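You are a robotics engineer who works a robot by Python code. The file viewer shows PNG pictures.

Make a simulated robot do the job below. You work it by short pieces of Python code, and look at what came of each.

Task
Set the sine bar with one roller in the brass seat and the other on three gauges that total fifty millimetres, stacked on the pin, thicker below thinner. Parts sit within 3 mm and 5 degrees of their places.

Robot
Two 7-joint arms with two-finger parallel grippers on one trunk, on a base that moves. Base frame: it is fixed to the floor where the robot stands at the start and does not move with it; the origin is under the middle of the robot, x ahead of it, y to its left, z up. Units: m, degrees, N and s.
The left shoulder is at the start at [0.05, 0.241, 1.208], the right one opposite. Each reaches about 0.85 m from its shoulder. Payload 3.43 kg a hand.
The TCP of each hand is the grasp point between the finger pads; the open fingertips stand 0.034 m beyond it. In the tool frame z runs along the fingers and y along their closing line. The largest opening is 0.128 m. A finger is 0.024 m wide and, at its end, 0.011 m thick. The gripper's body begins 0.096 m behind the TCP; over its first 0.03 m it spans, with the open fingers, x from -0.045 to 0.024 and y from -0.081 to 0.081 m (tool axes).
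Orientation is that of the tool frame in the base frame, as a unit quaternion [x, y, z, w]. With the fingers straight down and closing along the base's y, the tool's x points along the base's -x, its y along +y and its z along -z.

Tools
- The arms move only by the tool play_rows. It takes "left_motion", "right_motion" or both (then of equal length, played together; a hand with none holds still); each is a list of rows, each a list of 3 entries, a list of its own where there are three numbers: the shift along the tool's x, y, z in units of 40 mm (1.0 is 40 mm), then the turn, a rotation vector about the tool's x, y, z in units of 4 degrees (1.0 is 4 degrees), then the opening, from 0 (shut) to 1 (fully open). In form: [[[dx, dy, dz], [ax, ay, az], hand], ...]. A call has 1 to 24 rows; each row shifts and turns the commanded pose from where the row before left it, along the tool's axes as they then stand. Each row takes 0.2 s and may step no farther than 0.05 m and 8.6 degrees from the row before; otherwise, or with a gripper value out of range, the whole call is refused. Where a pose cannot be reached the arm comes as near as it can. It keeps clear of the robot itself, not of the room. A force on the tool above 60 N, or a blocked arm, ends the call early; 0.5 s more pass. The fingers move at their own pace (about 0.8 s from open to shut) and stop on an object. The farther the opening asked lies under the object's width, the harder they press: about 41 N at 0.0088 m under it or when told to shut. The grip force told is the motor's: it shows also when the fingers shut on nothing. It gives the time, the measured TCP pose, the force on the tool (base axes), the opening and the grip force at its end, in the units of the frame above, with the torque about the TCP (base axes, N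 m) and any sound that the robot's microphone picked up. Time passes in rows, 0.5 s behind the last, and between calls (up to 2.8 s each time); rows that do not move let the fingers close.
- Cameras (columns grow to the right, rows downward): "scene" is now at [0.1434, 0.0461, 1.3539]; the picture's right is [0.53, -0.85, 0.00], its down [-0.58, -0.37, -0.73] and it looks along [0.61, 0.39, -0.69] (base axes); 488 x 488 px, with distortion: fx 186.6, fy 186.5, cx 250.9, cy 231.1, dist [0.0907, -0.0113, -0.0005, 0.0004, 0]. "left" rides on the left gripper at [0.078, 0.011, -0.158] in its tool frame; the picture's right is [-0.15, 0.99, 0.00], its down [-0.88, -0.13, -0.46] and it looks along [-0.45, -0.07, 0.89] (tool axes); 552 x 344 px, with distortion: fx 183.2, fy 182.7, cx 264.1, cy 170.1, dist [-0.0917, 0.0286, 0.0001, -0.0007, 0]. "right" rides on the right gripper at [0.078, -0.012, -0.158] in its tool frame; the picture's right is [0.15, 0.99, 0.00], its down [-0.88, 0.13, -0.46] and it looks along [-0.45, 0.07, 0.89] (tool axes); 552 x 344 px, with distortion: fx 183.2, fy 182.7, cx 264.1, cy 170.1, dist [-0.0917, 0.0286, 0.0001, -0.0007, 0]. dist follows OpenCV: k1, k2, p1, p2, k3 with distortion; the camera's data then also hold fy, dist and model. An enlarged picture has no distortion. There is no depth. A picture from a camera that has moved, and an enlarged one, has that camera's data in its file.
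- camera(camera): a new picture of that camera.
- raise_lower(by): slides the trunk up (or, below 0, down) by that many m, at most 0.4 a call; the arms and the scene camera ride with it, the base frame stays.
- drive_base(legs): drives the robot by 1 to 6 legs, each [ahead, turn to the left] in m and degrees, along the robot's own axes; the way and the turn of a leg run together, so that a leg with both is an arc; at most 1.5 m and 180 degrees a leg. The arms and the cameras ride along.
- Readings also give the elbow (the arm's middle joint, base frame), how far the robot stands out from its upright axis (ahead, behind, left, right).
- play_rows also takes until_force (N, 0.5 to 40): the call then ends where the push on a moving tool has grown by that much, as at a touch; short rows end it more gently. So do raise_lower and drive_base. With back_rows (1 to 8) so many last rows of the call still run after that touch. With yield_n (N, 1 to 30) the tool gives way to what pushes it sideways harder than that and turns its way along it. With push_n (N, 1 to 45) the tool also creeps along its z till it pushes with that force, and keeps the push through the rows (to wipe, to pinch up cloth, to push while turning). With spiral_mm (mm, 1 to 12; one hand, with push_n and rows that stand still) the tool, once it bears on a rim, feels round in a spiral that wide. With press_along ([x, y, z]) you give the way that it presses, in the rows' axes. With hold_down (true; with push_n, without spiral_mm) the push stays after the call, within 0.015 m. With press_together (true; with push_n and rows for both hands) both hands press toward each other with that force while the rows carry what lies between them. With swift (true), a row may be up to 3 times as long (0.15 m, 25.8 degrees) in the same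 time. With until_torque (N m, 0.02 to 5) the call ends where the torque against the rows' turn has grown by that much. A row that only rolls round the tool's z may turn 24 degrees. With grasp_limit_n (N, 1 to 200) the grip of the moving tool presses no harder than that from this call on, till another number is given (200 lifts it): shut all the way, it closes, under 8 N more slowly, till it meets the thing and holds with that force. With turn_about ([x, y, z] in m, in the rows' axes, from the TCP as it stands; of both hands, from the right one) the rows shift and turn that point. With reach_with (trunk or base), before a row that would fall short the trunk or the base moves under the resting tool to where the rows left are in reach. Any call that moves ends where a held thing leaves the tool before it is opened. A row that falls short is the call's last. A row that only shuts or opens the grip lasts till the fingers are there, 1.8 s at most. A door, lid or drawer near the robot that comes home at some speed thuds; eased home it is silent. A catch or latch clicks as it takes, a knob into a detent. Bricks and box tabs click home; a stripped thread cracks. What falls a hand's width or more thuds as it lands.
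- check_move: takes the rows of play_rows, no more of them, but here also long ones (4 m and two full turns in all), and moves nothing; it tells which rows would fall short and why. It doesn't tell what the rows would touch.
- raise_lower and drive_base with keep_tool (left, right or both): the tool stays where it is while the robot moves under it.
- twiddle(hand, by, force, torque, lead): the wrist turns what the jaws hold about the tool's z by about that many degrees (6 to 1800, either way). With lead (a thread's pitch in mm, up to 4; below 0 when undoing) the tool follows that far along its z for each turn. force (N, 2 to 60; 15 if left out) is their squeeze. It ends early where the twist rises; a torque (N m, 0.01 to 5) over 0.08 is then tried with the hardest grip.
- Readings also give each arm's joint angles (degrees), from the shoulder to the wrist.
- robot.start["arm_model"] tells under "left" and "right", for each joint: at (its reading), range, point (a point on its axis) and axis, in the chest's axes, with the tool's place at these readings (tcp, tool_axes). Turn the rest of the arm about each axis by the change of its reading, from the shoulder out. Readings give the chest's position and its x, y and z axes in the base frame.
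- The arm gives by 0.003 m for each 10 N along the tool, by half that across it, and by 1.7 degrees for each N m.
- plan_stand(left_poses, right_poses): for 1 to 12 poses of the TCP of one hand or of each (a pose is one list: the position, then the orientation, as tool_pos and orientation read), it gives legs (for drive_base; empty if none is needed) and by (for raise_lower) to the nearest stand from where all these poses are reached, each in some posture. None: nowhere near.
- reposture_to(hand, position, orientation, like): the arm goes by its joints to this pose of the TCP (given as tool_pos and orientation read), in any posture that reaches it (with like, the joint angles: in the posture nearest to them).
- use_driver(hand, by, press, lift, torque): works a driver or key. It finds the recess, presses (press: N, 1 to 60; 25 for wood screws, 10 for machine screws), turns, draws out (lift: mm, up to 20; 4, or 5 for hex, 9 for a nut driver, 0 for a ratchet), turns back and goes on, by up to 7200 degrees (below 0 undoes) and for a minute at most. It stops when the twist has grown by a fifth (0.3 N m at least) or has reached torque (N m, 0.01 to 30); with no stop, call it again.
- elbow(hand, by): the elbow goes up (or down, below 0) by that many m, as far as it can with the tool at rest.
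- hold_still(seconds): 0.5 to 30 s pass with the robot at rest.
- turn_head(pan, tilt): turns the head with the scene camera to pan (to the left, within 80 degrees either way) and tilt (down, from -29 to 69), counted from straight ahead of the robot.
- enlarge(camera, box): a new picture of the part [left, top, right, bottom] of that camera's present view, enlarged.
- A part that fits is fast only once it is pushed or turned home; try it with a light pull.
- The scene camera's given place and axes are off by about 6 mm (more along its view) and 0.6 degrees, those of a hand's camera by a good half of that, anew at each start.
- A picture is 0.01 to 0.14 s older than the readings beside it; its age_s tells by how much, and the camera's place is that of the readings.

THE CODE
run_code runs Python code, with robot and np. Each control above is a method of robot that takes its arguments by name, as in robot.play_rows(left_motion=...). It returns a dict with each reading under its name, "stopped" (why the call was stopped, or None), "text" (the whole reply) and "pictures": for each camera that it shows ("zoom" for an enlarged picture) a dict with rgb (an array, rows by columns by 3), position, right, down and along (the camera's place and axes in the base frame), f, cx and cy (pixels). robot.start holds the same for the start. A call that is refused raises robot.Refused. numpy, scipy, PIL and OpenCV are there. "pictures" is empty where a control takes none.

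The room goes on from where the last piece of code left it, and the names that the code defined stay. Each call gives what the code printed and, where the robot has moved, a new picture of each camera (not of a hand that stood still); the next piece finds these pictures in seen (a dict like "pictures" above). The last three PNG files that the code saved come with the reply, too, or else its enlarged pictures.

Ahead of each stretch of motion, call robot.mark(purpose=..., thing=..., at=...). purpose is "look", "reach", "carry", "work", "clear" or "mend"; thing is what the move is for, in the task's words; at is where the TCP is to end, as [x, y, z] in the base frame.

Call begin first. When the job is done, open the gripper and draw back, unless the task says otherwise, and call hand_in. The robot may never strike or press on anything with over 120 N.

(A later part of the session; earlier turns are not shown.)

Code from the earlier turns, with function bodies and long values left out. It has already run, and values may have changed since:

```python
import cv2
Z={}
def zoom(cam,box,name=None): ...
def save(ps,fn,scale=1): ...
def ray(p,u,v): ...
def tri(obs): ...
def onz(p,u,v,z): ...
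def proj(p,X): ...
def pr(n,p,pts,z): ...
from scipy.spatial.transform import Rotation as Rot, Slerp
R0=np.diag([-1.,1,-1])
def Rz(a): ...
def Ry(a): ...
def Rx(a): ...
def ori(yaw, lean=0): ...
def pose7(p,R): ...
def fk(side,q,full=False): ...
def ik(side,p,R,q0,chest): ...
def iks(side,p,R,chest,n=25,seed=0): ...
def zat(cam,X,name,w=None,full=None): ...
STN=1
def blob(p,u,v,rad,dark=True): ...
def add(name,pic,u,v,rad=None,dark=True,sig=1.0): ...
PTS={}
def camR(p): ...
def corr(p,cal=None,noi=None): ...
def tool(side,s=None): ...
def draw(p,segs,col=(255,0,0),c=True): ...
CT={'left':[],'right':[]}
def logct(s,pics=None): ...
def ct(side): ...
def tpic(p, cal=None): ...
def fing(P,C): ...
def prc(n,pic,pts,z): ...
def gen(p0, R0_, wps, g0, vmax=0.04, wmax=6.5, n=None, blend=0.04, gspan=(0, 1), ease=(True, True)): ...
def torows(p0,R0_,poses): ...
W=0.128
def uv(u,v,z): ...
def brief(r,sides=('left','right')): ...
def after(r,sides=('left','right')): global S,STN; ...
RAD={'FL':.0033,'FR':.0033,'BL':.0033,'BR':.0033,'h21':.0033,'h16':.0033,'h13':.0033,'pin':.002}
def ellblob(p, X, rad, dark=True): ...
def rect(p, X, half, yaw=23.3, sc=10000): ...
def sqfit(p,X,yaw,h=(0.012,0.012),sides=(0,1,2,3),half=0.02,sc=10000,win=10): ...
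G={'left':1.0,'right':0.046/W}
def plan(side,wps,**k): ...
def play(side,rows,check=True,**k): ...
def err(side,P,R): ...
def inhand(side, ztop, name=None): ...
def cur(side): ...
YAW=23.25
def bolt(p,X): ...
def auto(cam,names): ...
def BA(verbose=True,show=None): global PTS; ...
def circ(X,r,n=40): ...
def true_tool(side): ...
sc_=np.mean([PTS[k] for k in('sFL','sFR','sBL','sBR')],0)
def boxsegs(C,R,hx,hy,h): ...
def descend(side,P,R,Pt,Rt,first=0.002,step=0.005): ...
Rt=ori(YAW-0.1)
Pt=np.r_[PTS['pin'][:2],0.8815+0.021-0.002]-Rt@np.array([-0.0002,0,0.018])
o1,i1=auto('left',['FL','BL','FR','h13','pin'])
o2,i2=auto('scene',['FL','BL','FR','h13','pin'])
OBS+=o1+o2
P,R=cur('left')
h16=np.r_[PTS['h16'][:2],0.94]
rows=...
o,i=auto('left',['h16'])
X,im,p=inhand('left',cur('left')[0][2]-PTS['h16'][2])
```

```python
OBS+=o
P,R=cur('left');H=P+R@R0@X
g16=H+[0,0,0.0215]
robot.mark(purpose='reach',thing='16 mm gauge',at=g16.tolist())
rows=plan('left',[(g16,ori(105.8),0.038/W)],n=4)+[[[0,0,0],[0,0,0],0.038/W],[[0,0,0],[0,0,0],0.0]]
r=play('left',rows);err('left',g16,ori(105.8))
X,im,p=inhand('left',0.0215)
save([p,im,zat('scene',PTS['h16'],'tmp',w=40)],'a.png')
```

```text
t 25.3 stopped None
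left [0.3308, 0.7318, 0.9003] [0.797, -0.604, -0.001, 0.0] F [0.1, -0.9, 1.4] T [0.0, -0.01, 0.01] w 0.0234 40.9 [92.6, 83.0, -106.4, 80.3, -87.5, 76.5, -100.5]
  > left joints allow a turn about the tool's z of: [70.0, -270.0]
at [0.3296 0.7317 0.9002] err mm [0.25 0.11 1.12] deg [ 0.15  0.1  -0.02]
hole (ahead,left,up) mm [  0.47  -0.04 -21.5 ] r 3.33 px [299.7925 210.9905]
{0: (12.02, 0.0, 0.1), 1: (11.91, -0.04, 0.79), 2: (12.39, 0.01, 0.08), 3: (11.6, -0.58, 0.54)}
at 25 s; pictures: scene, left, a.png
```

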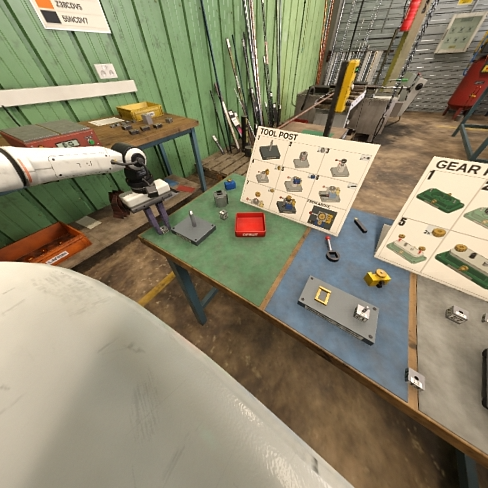

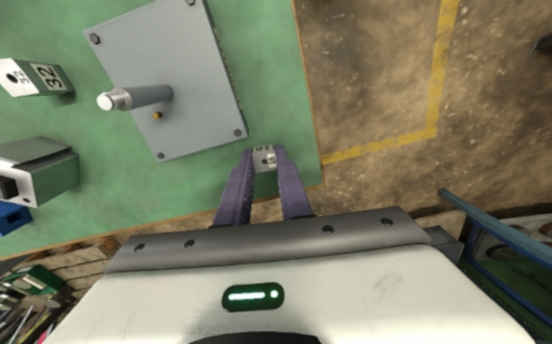

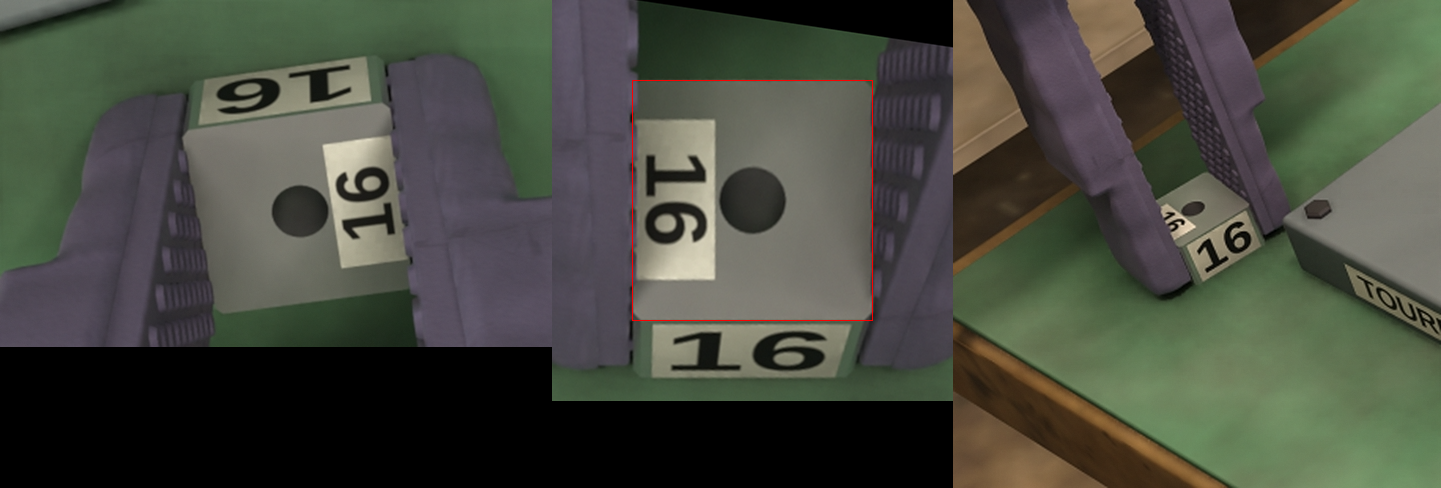

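```python
P,R=cur('left')
h=np.r_[PTS['pin'][:2],0.972]
Rt=ori(YAW+90)
rows=plan('left',[(np.r_[P[:2],1.03],ori(105.8),0),(np.r_[h[:2],1.0],Rt,0),(h,Rt,0)],vmax=0.043,blend=0.05)
print(len(rows))
robot.mark(purpose='carry',thing='16 mm gauge',at=h.tolist())
r=play('left',rows);err('left',h,Rt)
X,im2,p=inhand('left',0.0222)
save([zat('left',[.6306,.1449,.91],'l%d_pinb'%STN,w=60),zat('right',[.6306,.1449,.93],'r%d_g'%STN,w=70),zat('scene',[.6306,.1449,.92],'s%d_g'%STN,w=45)],'a.png')
```

```text
22
t 30.2 stopped None
left [0.6329, 0.1473, 0.971] [0.836, -0.548, 0.001, 0.001] F [-0.3, -0.5, -0.4] T [0.03, 0.02, -0.01] w 0.0233 41.1 [95.6, -1.5, -97.2, 76.4, -82.7, 84.0, -12.5]
  > left joints allow a turn about the tool's z of: [160.0, -190.0]
at [0.6327 0.1465 0.9711] err mm [ 2.49  2.03 -0.94] deg [-0.21 -0.11  0.35]
hole (ahead,left,up) mm [ -4.61   0.01 -22.2 ] r 3.51 px [284.5514 159.2494]
{0: (12.28, 1.39, 4.93), 1: (12.12, -2.93, 3.44), 2: (11.75, 0.12, 4.84), 3: (11.95, -1.19, 3.6)}
at 30 s; pictures: scene, left, a.png
```

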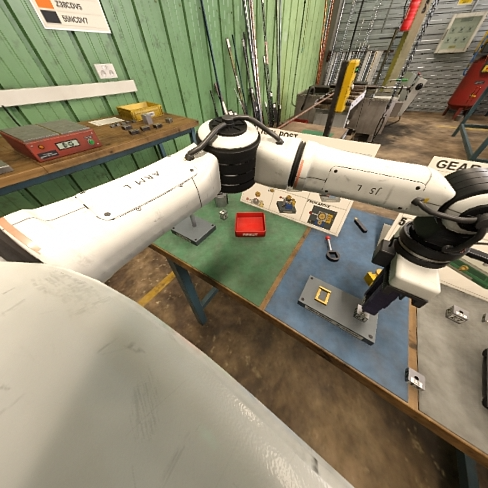

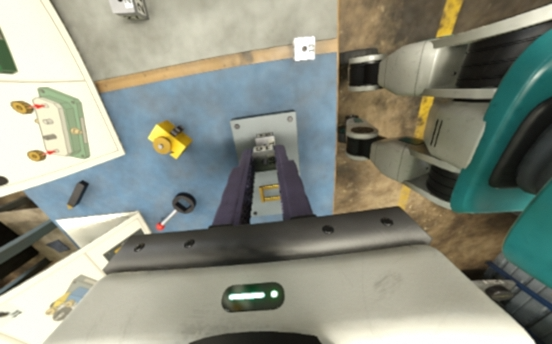

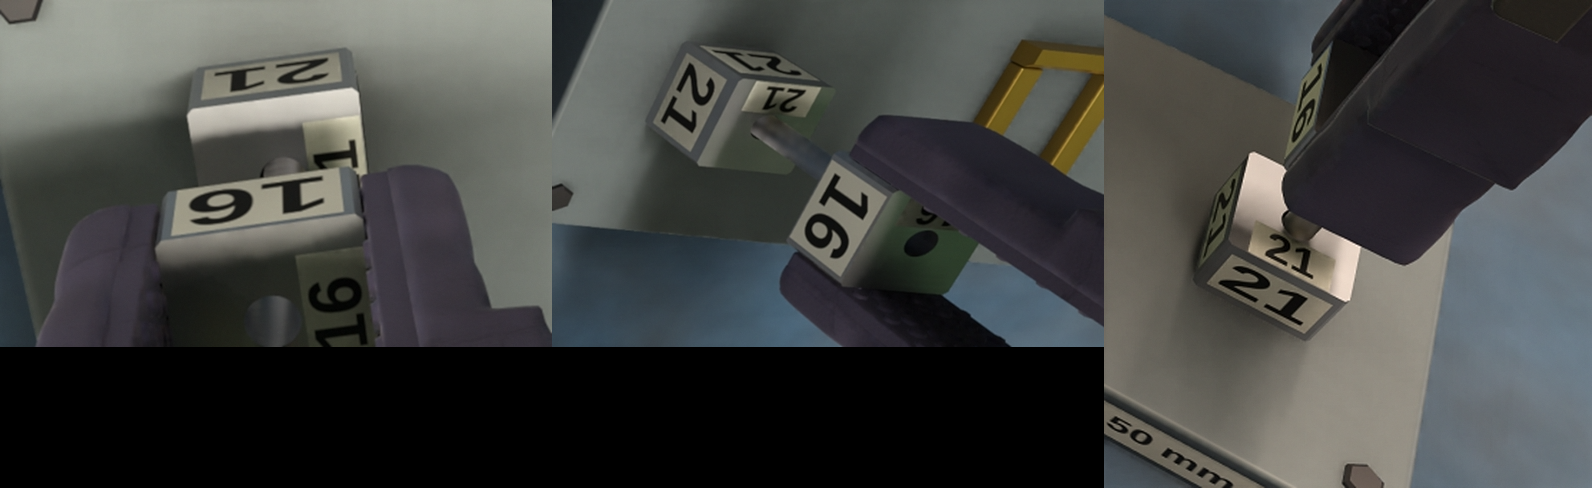

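```python
P,R=cur('left');PTS['g11']=P+R@[0,0,0.0222]
o1,i1=auto('left',['BR','BL','FR','h13']);o2,i2=auto('right',['FL','BL','FR','BR','h13','g11'])
save([np.vstack([np.pad(i1,((0,0),(0,360),(0,0))),i2])],'a.png')
pg=zat('left',PTS['g11'],'l11_g11',w=60)
g=pg['rgb'].astype(float);g=(255*(g/255)**0.5).astype(np.uint8)
t=tpic(pg);c=np.array([-0.00077,-0.00008,0.0222])
uvs=proj(t,circ(c,0.0033));cv2.polylines(g,[np.round(uvs*16).astype(np.int32)],False,(255,0,0),1,cv2.LINE_AA,4)
for sg in boxsegs(c,np.eye(3),.012,.012,.016):cv2.polylines(g,[np.round(proj(t,sg)*16).astype(np.int32)],False,(255,0,0),1,cv2.LINE_AA,4)
save([g],'b.png',2);print(proj(t,c))
```

```text
l11_BR 287.6 204.1 [ 0.75 -0.19  0.  ] 3.79
l11_BL 287.6 186.7 [ 0.83 -0.94  0.  ] 4.0
l11_FR 281.3 200.1 [ 0.65 -0.21  0.  ] 3.78
l11_h13 274.8 205.6 [ 0.62 -0.22  0.  ] 3.28
r11_FL 332.5 188.2 [0.8  0.28 0.  ] 4.24
r11_BL 333.1 173.9 [-4.05 -0.15  0.  ] 3.88
r11_FR 302.0 191.6 [0.47 0.3  0.  ] 4.0
r11_BR 293.0 186.4 [0.56 0.06 0.  ] 4.03
r11_h13 294.7 182.2 [0.44 0.37 0.  ] 3.3
r11_g11 320.9 194.3 [-0.29  0.67  0.  ] 3.31
[[290.5958 201.2758]]
at 30 s; pictures: a.png, b.png
```

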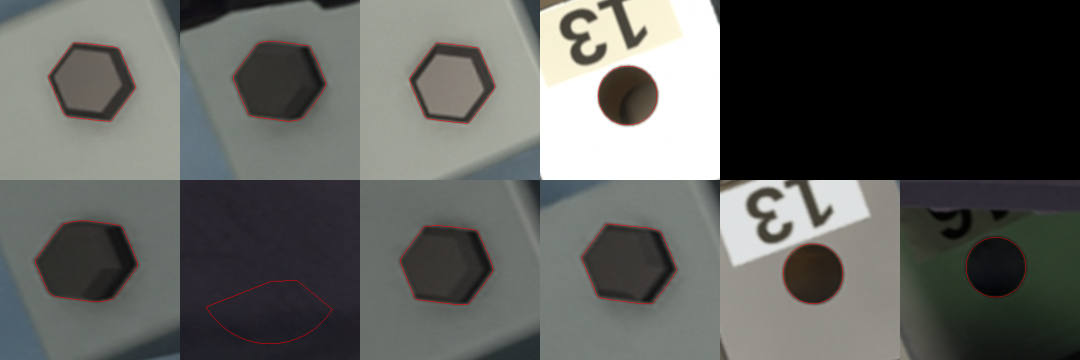

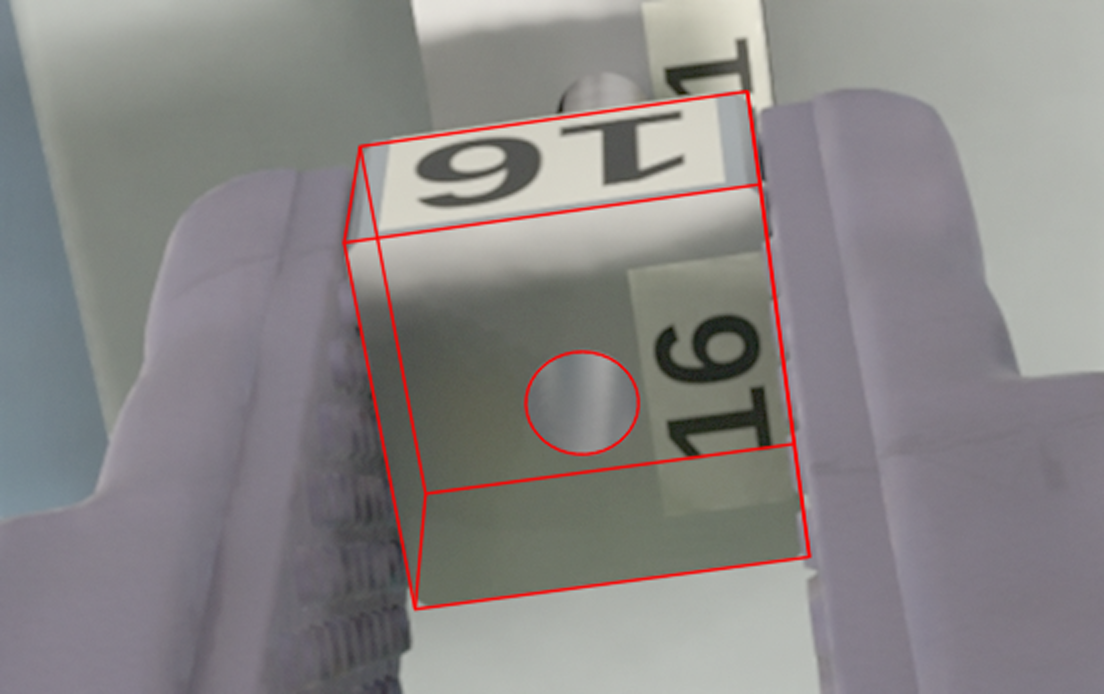

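```python
OBS+=o1+[o for o in o2 if o[0]!='BL']+[('g11','l11_g11',290.6,201.4,1.0)]
CTM={s:ct(s) for s in CT};print(CTM['left'][0],len(CT['left']))
BA(show=['g11','pin','h16','h13','FL'])
print('gauge - pin',(PTS['g11']-PTS['pin'])*1000)
P,R=true_tool('left');print(P,np.degrees(Rot.from_matrix(R@ori(YAW+90).T).as_rotvec()),'hole in tool',R.T@(PTS['g11']-P)*1000)
```

```text
[ 0.0778  0.0118 -0.1583] 11
cost 54.24195591062147 rms 0.5356394650030942
scene [ 5.45  7.49 -2.27] [-0.451 -0.279  0.149] sd [0.67 0.79 0.64] [0.071 0.061 0.054]
left [-0.41 -2.57 -0.64] [-0.028 -0.118 -0.026] sd [0.29 0.34 0.58] [0.059 0.047 0.049]
right [ 0.05 -1.45  6.61] [-0.13  -0.089 -0.221] sd [0.3  0.37 0.61] [0.066 0.046 0.051]
    ('left', 11) [ 0.18 -0.24 -0.16] [-0.044  0.017 -0.006]
    ('right', 11) [-0.23 -0.17 -0.3 ] [-0.014  0.002 -0.05 ]
FL [547.72 246.13 882.16] [0.3  0.28 0.64]
g11 [631.99 146.3  949.42] [0.32 0.36 0.67]
h13 [616.02  21.99 874.67] [0.36 0.31 0.64]
h16 [329.56 732.08 877.57] [0.45 0.55 0.72]
pin [630.54 144.46 926.67] [0.32 0.29 0.63]
gauge - pin [ 1.4504  1.8444 22.7503]
[0.6321 0.1461 0.9712] [-0.2302 -0.0998  0.3654] hole in tool [-0.3527  0.06   21.7967]
at 30 s; pictures: none, as the robot has not moved
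```

```python
Rt=ori(YAW+90)
Pt=np.r_[PTS['pin'][:2],0.8815+0.037-0.002]-Rt@(R.T@(PTS['g11']-P))
rows=descend('left',P,R,Pt,Rt,first=0.002,step=0.0045)
robot.mark(purpose='carry',thing='16 mm gauge',at=(Pt+[0,0,.002]).tolist())
r=play('left',rows,until_force=7);err('left',Pt,Rt)
save([zat('left',[.6306,.1449,.918],'tmp',w=60),zat('right',[.6306,.1449,.91],'r%d_g'%STN,w=70),zat('scene',[.6306,.1449,.90],'s%d_g'%STN,w=45)],'a.png')
```

```text
t 32.2 stopped None
left [0.6308, 0.1443, 0.9408] [0.834, -0.551, -0.002, 0.0] F [-0.4, 0.4, 3.8] T [0.02, -0.01, -0.06] w 0.0233 41.1 [92.8, -2.4, -99.4, 75.6, -84.7, 81.7, -12.8]
  > left joints allow a turn about the tool's z of: [160.0, -190.0]
at [0.6307 0.1445 0.9408] err mm [-0.03  0.38  2.46] deg [ 0.08  0.29 -0.15]
at 32 s; pictures: scene, left, a.png
```

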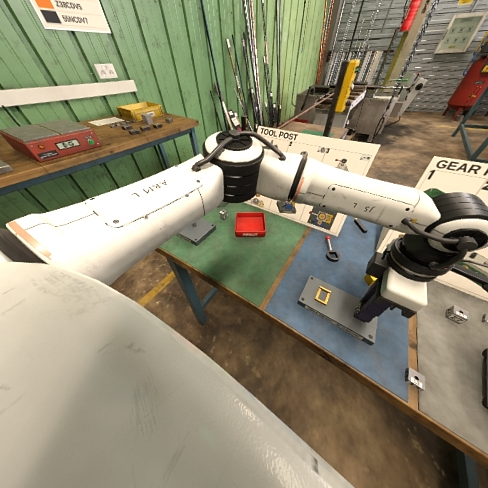

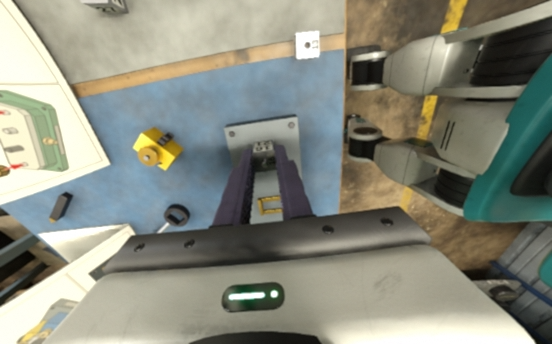

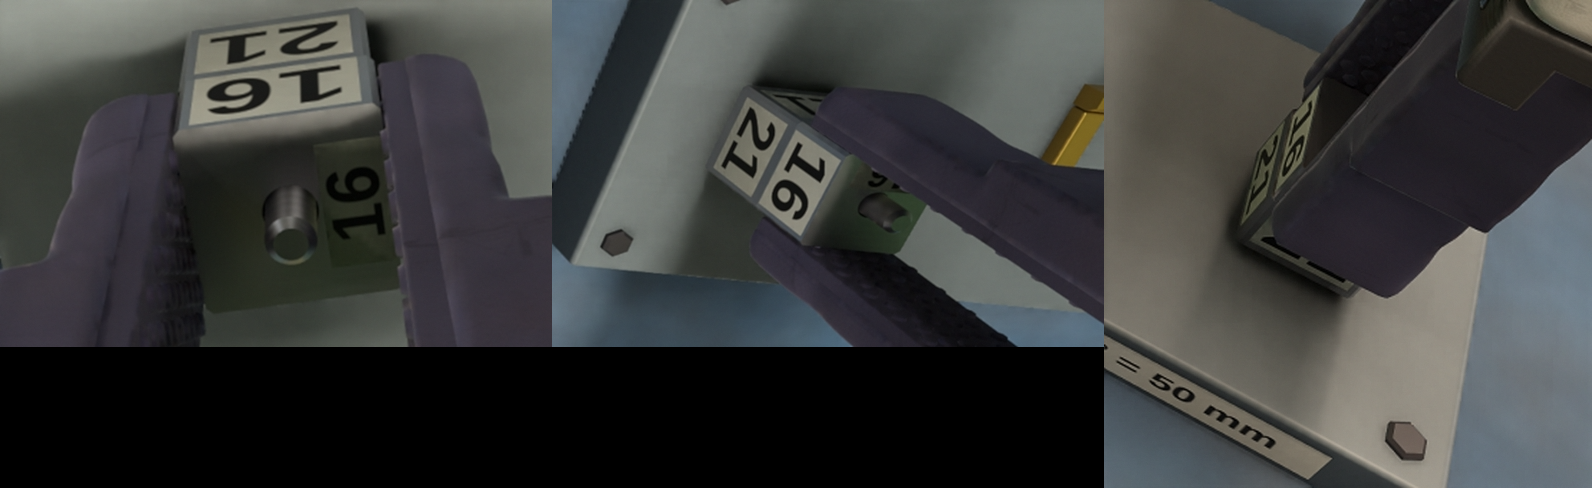

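```python
park=uv(0.56,0.24,1.05)
robot.mark(purpose='clear',thing='16 mm gauge',at=park.tolist())
P,R=cur('left');G['left']=0.038/W
rows=[[[0,0,0],[0,0,0],0.038/W]]+plan('left',[(np.r_[P[:2],1.02],R,0.038/W),(park,ori(45),0.038/W)],vmax=0.045,wmax=8,blend=0.04)
r=play('left',rows)
P,R=cur('right')
h13=np.r_[PTS['h13'][:2],0.935]
rows=plan('right',[(np.r_[h13[:2],0.985],ori(20.4),0.04/W),(h13,ori(20.4),0.04/W)],vmax=0.035,blend=0.05)
robot.mark(purpose='reach',thing='13 mm gauge',at=np.r_[h13[:2],0.8985].tolist())
r=play('right',rows);err('right',h13,ori(20.4))
o,i=auto('right',['h13','FR','FL','BL']);save([i],'b.png')
X,im,p=inhand('right',cur('right')[0][2]-PTS['h13'][2])
save([p,im,zat('scene',[.6306,.1449,.90],'s%d_g'%STN,w=45)],'a.png')
```

```text
t 35.8 stopped None
left [0.4187, 0.4411, 1.0482] [-0.382, 0.924, 0.0, 0.0] F [-1.0, 0.5, -0.6] T [0.03, -0.05, 0.02] w 0.0384 0.1 [102.6, 67.0, -88.9, 123.1, -78.8, 97.9, -101.5]
  > left joints allow a turn about the tool's z of: [70.0, -270.0]
t 37.8 stopped None
right [0.6155, 0.0215, 0.9344] [-0.178, 0.984, 0.001, 0.001] F [0.3, -0.2, -0.2] T [0.01, -0.01, -0.01] w 0.0411 0.0 [86.5, 48.9, -93.3, 121.0, -95.2, 86.1, -105.1]
  > right joints allow a turn about the tool's z of: [280.0, -60.0]
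at [0.6161 0.0226 0.935 ] err mm [ 0.1   0.6  -0.03] deg [ 0.08 -0.09  0.18]
r14_h13 298.8 202.3 [1.58 2.66 0.  ] 3.33
r14_FR 299.7 202.2 [1.52 3.   0.  ] 3.84
r14_FL 328.1 205.3 [1.01 3.68 0.  ] 3.61
r14_BL 309.9 210.2 [1.45 3.69 0.  ] 3.52
hole (ahead,left,up) mm [  0.87   0.52 -60.3 ] r 3.33 px [289.2617 193.2707]
{0: (12.14, -0.27, 0.16), 1: (12.11, -0.13, 0.1), 2: (12.08, -0.18, 0.13), 3: (12.08, -0.13, 0.13)}
at 38 s; pictures: scene, right, left, b.png, a.png
```

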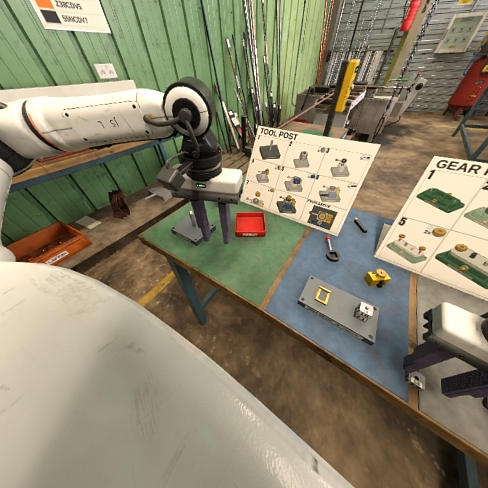

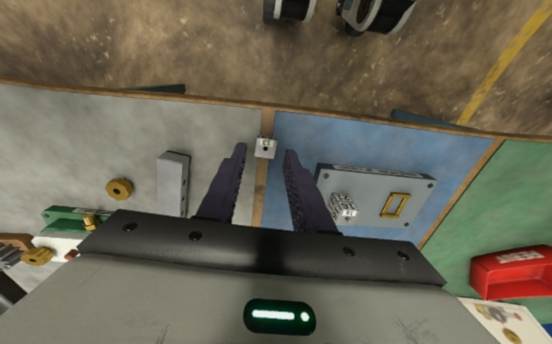

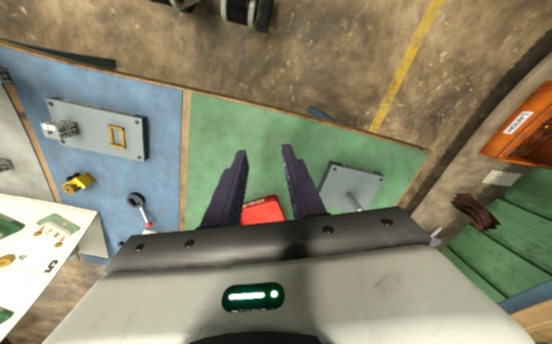

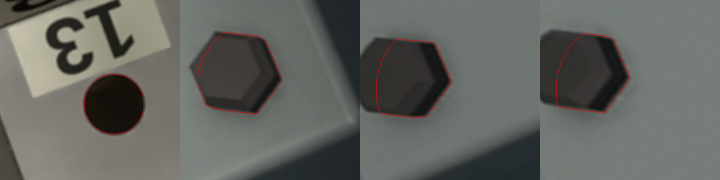

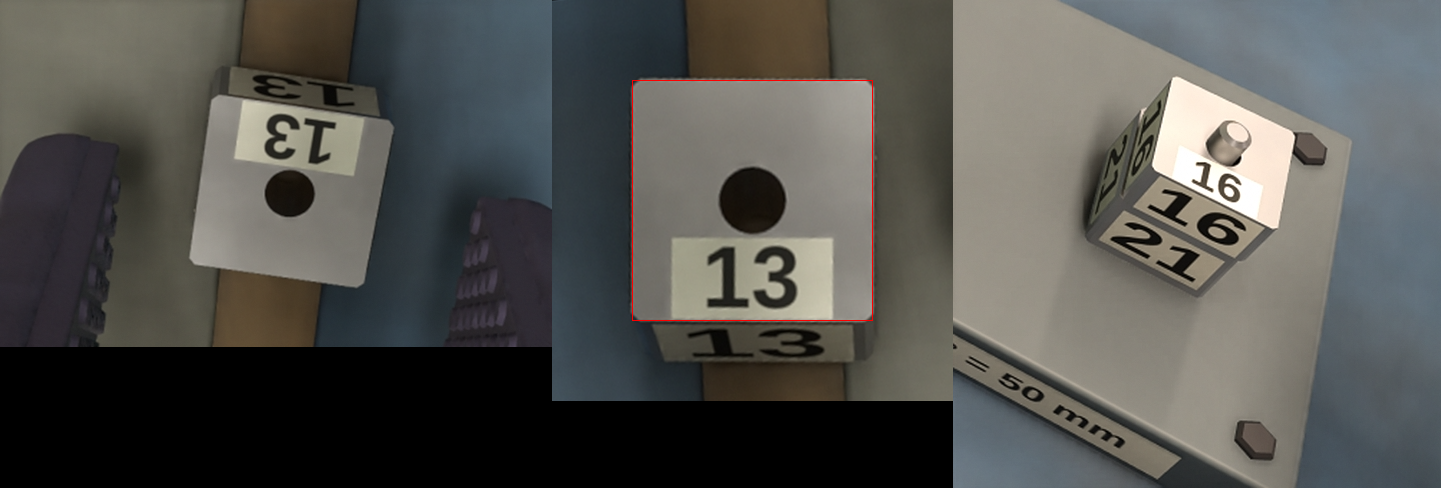

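```python
def redo(o):
    out=[];ims=[]
    for n,nm,u,v,s in o:
        X=onz(corr(nm),u,v,PTS[n][2])
        for _ in range(2):
            (u,v),X,im,rad=bolt(Z[nm],X) if n in('FL','FR','BL','BR') else ellblob(Z[nm],X,RAD.get(n,.0033),n!='pin')
        print(nm,np.round((X-PTS[n])*1000,2),round(rad*1000,2));out.append((n,nm,u,v,s));ims.append(im)
    return out,np.hstack(ims)
o,i=redo(o);OBS+=o
pb_=zat('right',[.725,-.06,.88],'r14_bar',w=140)
CTM={s:ct(s) for s in CT};print(np.array([e[0] for e in CT['right']]))
BA(show=['pin','h13'])
P,R=true_tool('right');print(P,R.T@(PTS['h13']-P)*1000)
save([pb_],'a.png',2)
```

```text
r14_h13 [1.58 2.66 0.  ] 3.33
r14_FR [1.62 3.18 0.  ] 3.99
r14_FL [1.17 4.76 0.  ] 4.24
r14_BL [1.81 5.05 0.  ] 4.31
[[ 0.0788 -0.0123 -0.1582]
 [ 0.079  -0.0127 -0.158 ]
 [ 0.0789 -0.0129 -0.1564]
 [ 0.0769 -0.011  -0.1587]]
cost 61.83708516548273 rms 0.5318642259217076
scene [ 5.48  7.64 -2.3 ] [-0.432 -0.278  0.149] sd [0.67 0.79 0.64] [0.07  0.06  0.053]
left [-0.45 -2.6  -0.69] [-0.039 -0.115 -0.02 ] sd [0.29 0.33 0.58] [0.058 0.047 0.049]
right [-0.19 -2.13  6.64] [-0.152 -0.103 -0.225] sd [0.3  0.35 0.6 ] [0.063 0.045 0.049]
    ('right', 14) [-0.88 -1.63  0.19] [ 0.071 -0.068 -0.044]
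h13 [615.99  22.02 874.75] [0.35 0.3  0.63]
pin [630.5  144.45 926.76] [0.32 0.28 0.62]
[0.6156 0.0214 0.9342] [-0.5118  0.4861 59.4845]
at 38 s; pictures: a.png
```

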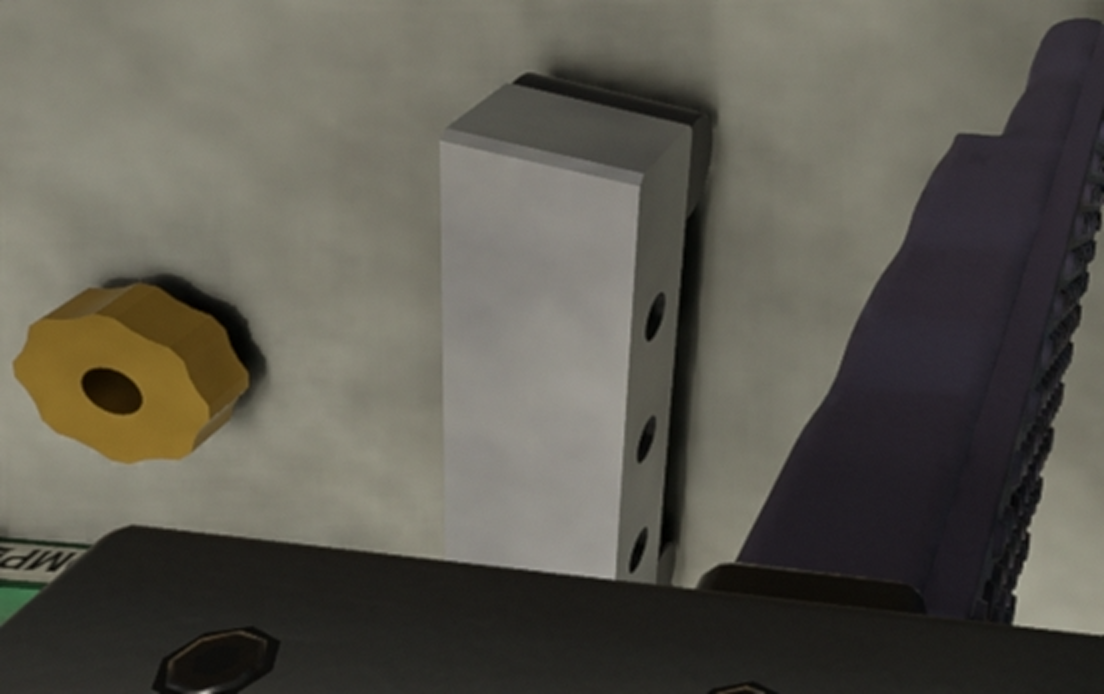

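```python
g13=PTS['h13']+[0,0,0.024]
robot.mark(purpose='reach',thing='13 mm gauge',at=g13.tolist())
rows=torows(P,R,gen(P,R,[(g13,ori(20.4),0.04/W)],0.04/W,n=4))+[[[0,0,0],[0,0,0],0.04/W],[[0,0,0],[0,0,0],0.0]]
r=play('right',rows);err('right',g13,ori(20.4))
X,im,p=inhand('right',0.024)
save([p,im,zat('scene',PTS['h13'],'tmp',w=60)],'a.png')
```

```text
t 39.7 stopped None
right [0.6154, 0.023, 0.9003] [-0.174, 0.985, 0.0, 0.0] F [-0.4, -0.2, -0.3] T [0.03, 0.0, 0.0] w 0.0234 40.9 [82.5, 48.2, -95.5, 119.5, -100.0, 82.8, -104.7]
  > right joints allow a turn about the tool's z of: [280.0, -60.0]
at [0.6157 0.0229 0.9001] err mm [-0.25  0.89  1.34] deg [ 0.04 -0.07 -0.35]
hole (ahead,left,up) mm [ -0.3   -0.22 -24.  ] r 3.31 px [285.4538 194.047 ]
{0: (12.07, 0.32, 0.11), 1: (11.56, 0.4, 0.16), 2: (12.01, 0.32, 0.09), 3: (11.75, 0.35, 1.57)}
at 40 s; pictures: scene, right, a.png
```

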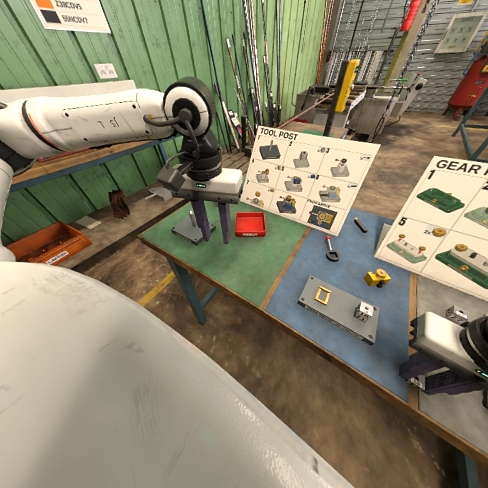

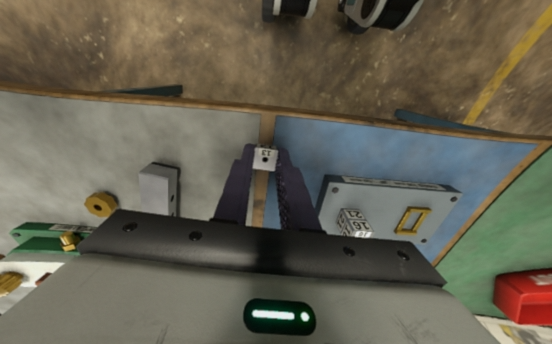

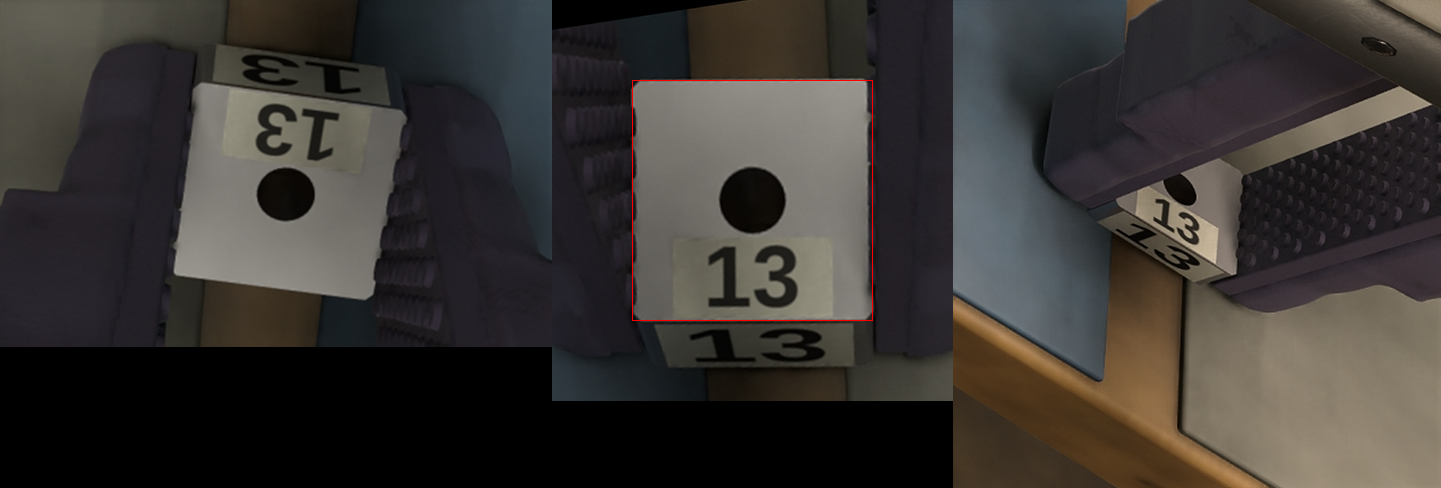

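```python
P,R=cur('right')
h=np.r_[PTS['pin'][:2],0.9267+0.007+0.0375]
Rt=ori(YAW-0.3)
rows=plan('right',[(np.r_[P[:2],0.985],R,0),(np.r_[h[:2],0.988],Rt,0),(h,Rt,0)],vmax=0.033,blend=0.05)
robot.mark(purpose='carry',thing='13 mm gauge',at=h.tolist())
r=play('right',rows);err('right',h,Rt)
X,im2,p=inhand('right',0.024)
save([zat('right',[.6306,.1449,.92],'r%d_pinb'%STN,w=60),zat('left',[.6306,.1449,.93],'l%d_g'%STN,w=70),zat('scene',[.6306,.1449,.92],'s%d_g'%STN,w=45)],'a.png')
P,R=cur('right');PTS['g16']=P+R@[0,0,0.024]
o1,i1=auto('right',['FL','BL','FR','g16']);o2,i2=auto('scene',['FL','BL','FR','g16'])
o1,i1=redo(o1);o2,i2=redo(o2)
save([np.vstack([i1,i2])],'b.png')
```

```text
t 41.9 stopped None
right [0.6293, 0.144, 0.971] [-0.201, 0.98, 0.002, 0.004] F [-0.2, 0.1, -0.2] T [-0.01, 0.0, -0.02] w 0.0233 40.9 [90.0, 26.1, -90.2, 100.3, -90.4, 89.6, -105.8]
  > right joints allow a turn about the tool's z of: [270.0, -60.0]
at [0.6287 0.1439 0.9707] err mm [-1.84 -0.58 -0.46] deg [ 0.31 -0.39  0.31]
hole (ahead,left,up) mm [ -0.08  -0.19 -24.  ] r 3.22 px [285.4098 186.0836]
{0: (11.85, 0.34, 0.12), 1: (11.31, -0.37, 2.78), 2: (12.2, 0.23, 0.18), 3: (11.72, 0.34, 1.59)}
r16_FL 302.0 173.9 [-1.03 -0.69  0.  ] 3.91
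r16_BL 297.5 185.3 [-1.15 -0.51  0.  ] 3.97
r16_FR 284.5 169.3 [-0.92 -0.35  0.  ] 3.75
r16_g16 285.4 186.1 [-0.75 -0.4   0.  ] 3.22
s16_FL 234.6 207.4 [0.04 0.23 0.  ] 3.89
s16_BL 238.1 215.2 [-0.    0.19  0.  ] 3.92
s16_FR 230.2 196.9 [0.04 0.22 0.  ] 3.93
s16_g16 237.0 201.5 [0.03 0.03 0.  ] 3.33
r16_FL [-1.02 -0.69  0.  ] 3.91
r16_BL [-1.15 -0.51  0.  ] 3.97
r16_FR [-0.92 -0.35  0.  ] 3.75
r16_g16 [-0.75 -0.4   0.  ] 3.22
s16_FL [0.04 0.23 0.  ] 3.89
s16_BL [-0.    0.19  0.  ] 3.92
s16_FR [0.04 0.22 0.  ] 3.93
s16_g16 [ 0.03  0.03 -0.  ] 3.33
at 42 s; pictures: scene, right, a.png, b.png
```

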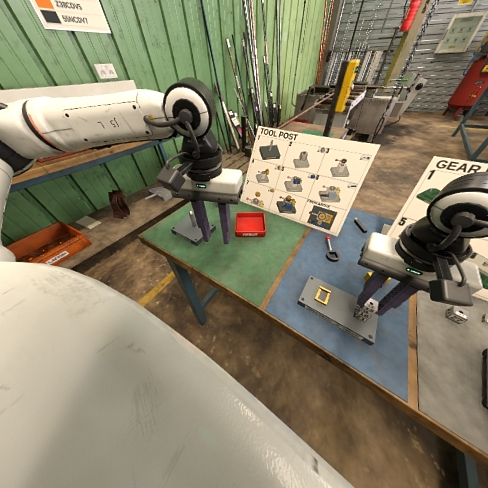

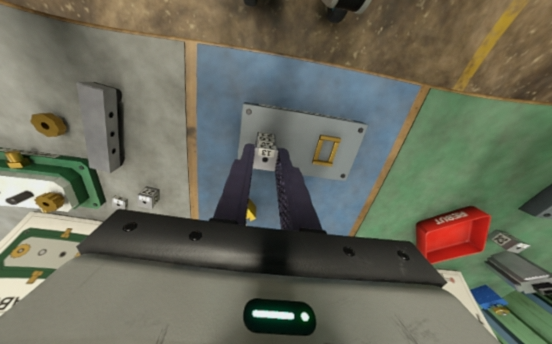

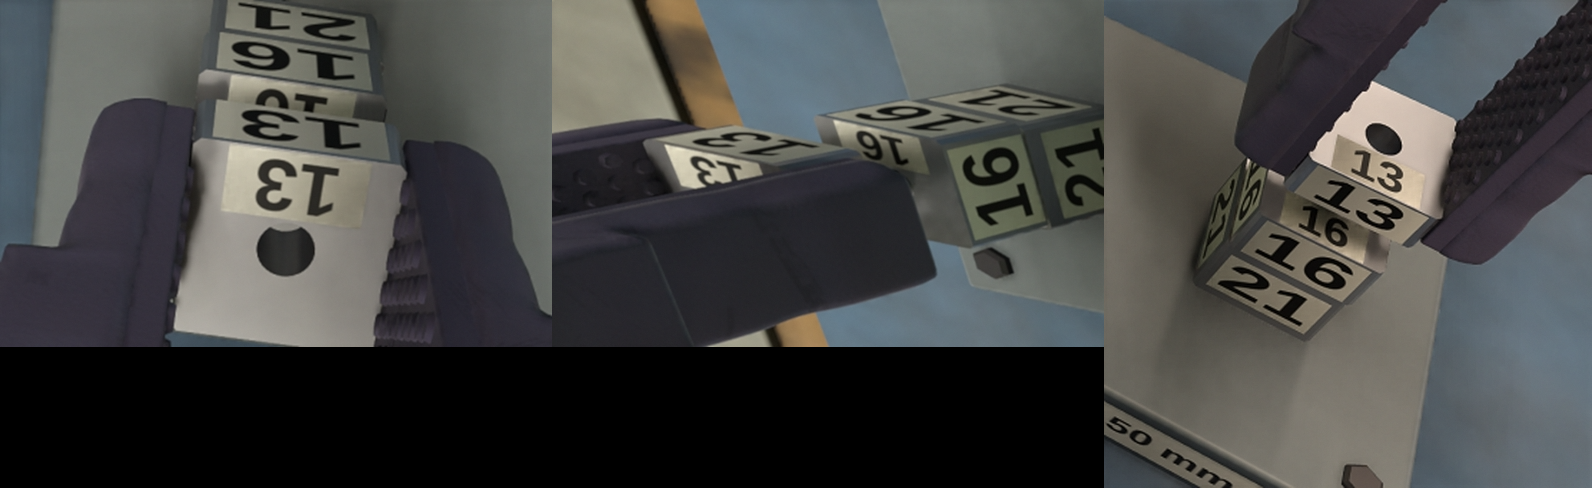

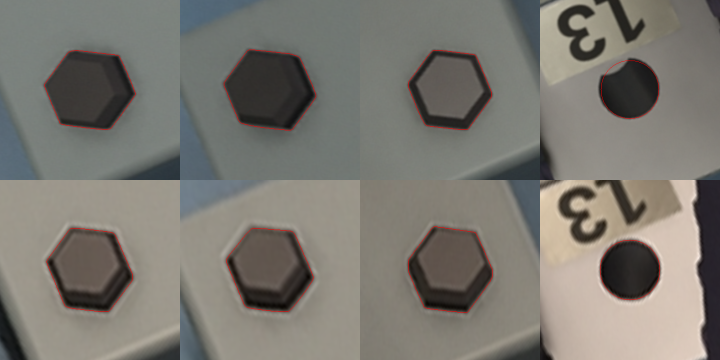

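```python
n,nm,u,v,s=o1[3];o1[3]=(n,nm,u,v-1.6,s)
OBS+=o1+o2
CTM={s:ct(s) for s in CT}
BA(show=['g16','pin'])
d=(PTS['g16']-PTS['pin'])*1000;print('gauge - pin',d)
P,R=true_tool('right');ht=R.T@(PTS['g16']-P);print(P,np.degrees(Rot.from_matrix(R@ori(YAW).T).as_rotvec()),'hole in tool',ht*1000)
assert np.linalg.norm(d[:2]-[-1.8,-0.5])<1.2 and 17<d[2]<23
Rt=ori(YAW-0.3)
Pt=np.r_[PTS['pin'][:2],0.8817+0.05-0.002]-Rt@ht
rows=descend('right',P,R,Pt,Rt,first=0.002,step=0.004)
robot.mark(purpose='carry',thing='13 mm gauge',at=(Pt+[0,0,.002]).tolist())
r=play('right',rows,until_force=7);err('right',Pt,Rt)
save([zat('right',[.6306,.1449,.925],'tmp',w=60),zat('left',[.6306,.1449,.91],'l%d_g'%STN,w=70),zat('scene',[.6306,.1449,.91],'s%d_g'%STN,w=45)],'a.png')
```

```text
cost 64.0623074354813 rms 0.5172893728793873
scene [ 5.51  7.61 -2.33] [-0.44  -0.283  0.145] sd [0.65 0.76 0.63] [0.068 0.059 0.053]
left [-0.45 -2.61 -0.71] [-0.039 -0.111 -0.026] sd [0.29 0.33 0.57] [0.058 0.046 0.049]
right [-0.2  -1.92  6.65] [-0.145 -0.103 -0.219] sd [0.29 0.35 0.6 ] [0.061 0.044 0.048]
    ('right', 16) [-0.14  0.69  0.14] [-0.023 -0.016  0.052]
    ('scene', 16) [ 0.02  0.03 -0.07] [-0.009  0.004 -0.003]
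g16 [628.91 143.88 946.69] [0.41 0.3  0.82]
pin [630.48 144.45 926.78] [0.31 0.27 0.61]
gauge - pin [-1.5643 -0.5789 19.9082]
[0.6288 0.144  0.9709] [ 0.3244 -0.3818 -0.0094] hole in tool [ 0.1933 -0.2259 24.1742]
t 43.3 stopped None
right [0.6312, 0.1456, 0.9564] [-0.198, 0.98, 0.0, -0.001] F [-3.2, 0.6, 4.9] T [0.04, 0.04, 0.02] w 0.0233 41.0 [88.6, 25.8, -91.1, 99.1, -91.5, 88.5, -106.1]
  > right joints allow a turn about the tool's z of: [280.0, -60.0]
at [0.6311 0.1453 0.9565] err mm [0.58 0.59 2.64] deg [ 0.03  0.04 -0.23]
at 43 s; pictures: scene, right, a.png
```

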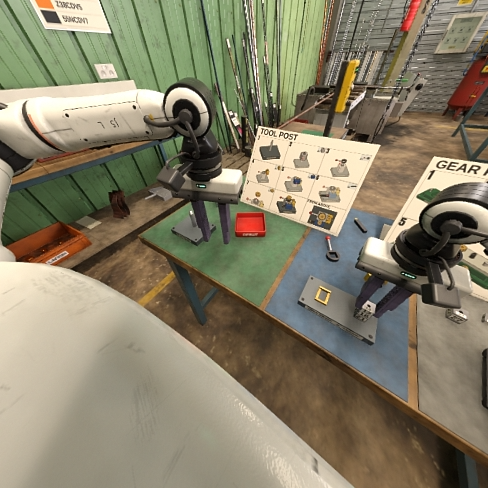

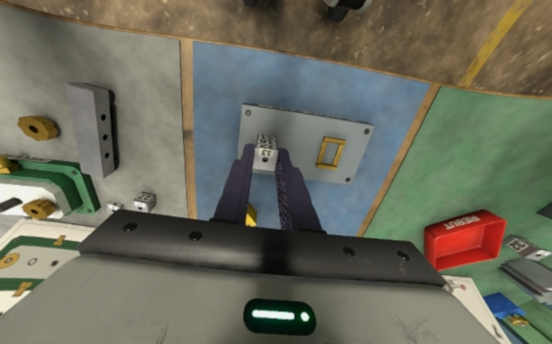

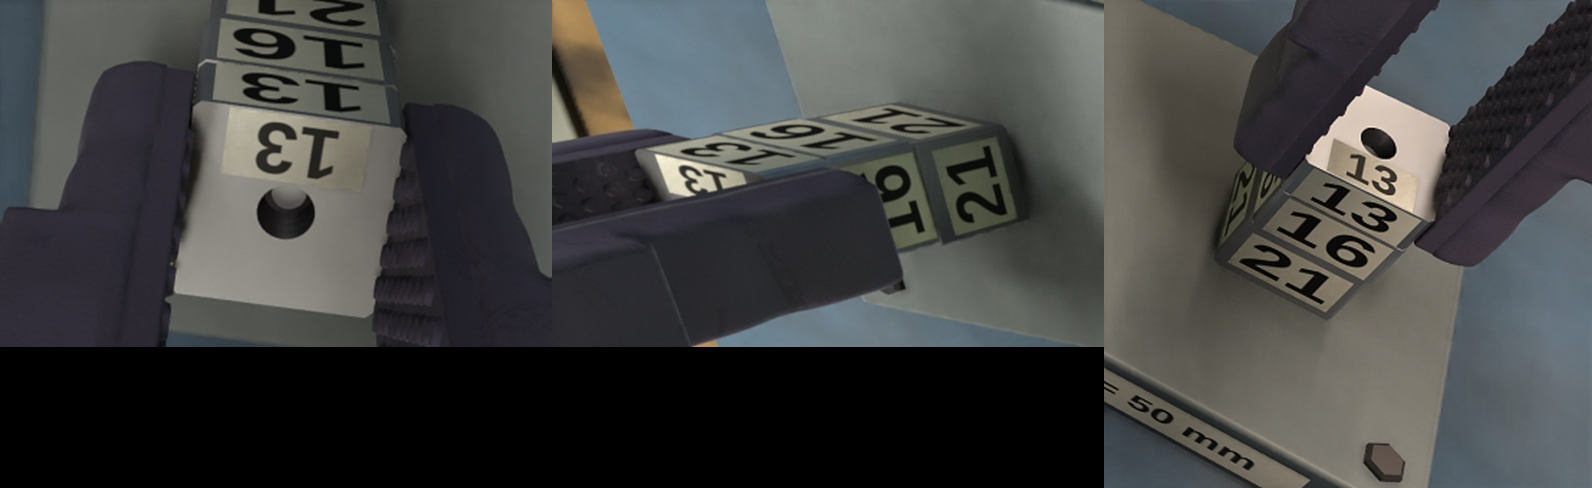

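```python
o1,i1=auto('right',['FL','BL','FR']);o1,i1=redo(o1);OBS+=o1
bc=np.mean([PTS[k] for k in('barNL','barNR','barFL','barFR')],0)
d=PTS['barFL']+PTS['barFR']-PTS['barNL']-PTS['barNR'];BY=np.degrees(np.arctan2(d[1],d[0]));print(bc,BY,np.linalg.norm(d)/2)
pb=zat('right',bc-[0,0,.01],'r17_bar',w=175);ps=zat('right',sc_,'r17_seat',w=80)
BA(verbose=False)
def rectg(p,O,ex,ey,w,h,sc=8000):
    if isinstance(p,str):p=Z[p]
    g=np.mgrid[-int(h*sc):int(h*sc)+1,-int(w*sc):int(w*sc)+1];sh=g.shape[1:];g=g.reshape(2,-1).T/sc
    m=proj(corr(p),O+g[:,1:]*ex-g[:,:1]*ey).reshape(*sh,2).astype(np.float32)
    im=cv2.remap(p['rgb'],m[...,0],m[...,1],cv2.INTER_CUBIC);return (255*(im/255)**0.55).astype(np.uint8)
ims=[]
for k in('r17_bar','r1_bar','l1_bar'):
    im=rectg(k,np.r_[bc[:2],0.8617+0.016]+Rz(BY)@[0,.015,0],Rz(BY)@[1,0,0],np.array([0,0,1.]),0.07,0.02)
    for s in(-1,1):cv2.circle(im,(560+s*400,160+64),64,(255,0,0),1)
    cv2.rectangle(im,(560-480,160-17*8),(560+480,160+3*8),(255,0,0),1);ims.append(im)
save([np.vstack(ims)],'a.png')
save([pb,ps],'b.png',1.4)
SEAT=PTS['pin']+Rz(YAW)@[0,0.0866,0];SEAT[2]=0.8817
ims=[]
for z in(0.0035,0.006):
    im=rect('r17_seat',SEAT+[0,0,z],0.025,YAW);cv2.rectangle(im,(250-80,250-150),(250+80,250+150),(255,0,0),1);ims.append(im)
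save(ims,'c.png')
print('knob',Rz(-BY)@(tri([(corr('r1_bar'),107,165),(corr('l1_bar'),720-552,194),(corr('r14_bar'),56,195)])[0]-bc))
```

```text
r17_FL 312.2 193.6 [0.38 1.03 0.  ] 3.94
r17_BL 297.4 200.1 [0.55 0.99 0.  ] 3.99
r17_FR 289.0 180.0 [0.18 0.72 0.  ] 3.77
r17_FL [0.38 1.03 0.  ] 3.94
r17_BL [0.55 0.99 0.  ] 3.99
r17_FR [0.18 0.72 0.  ] 3.77
[ 0.7348 -0.0574  0.8945] 14.179999991463887 0.1185841503092755
knob [ 0.0194 -0.0828 -0.0158]
at 43 s; pictures: a.png, b.png, c.png
```

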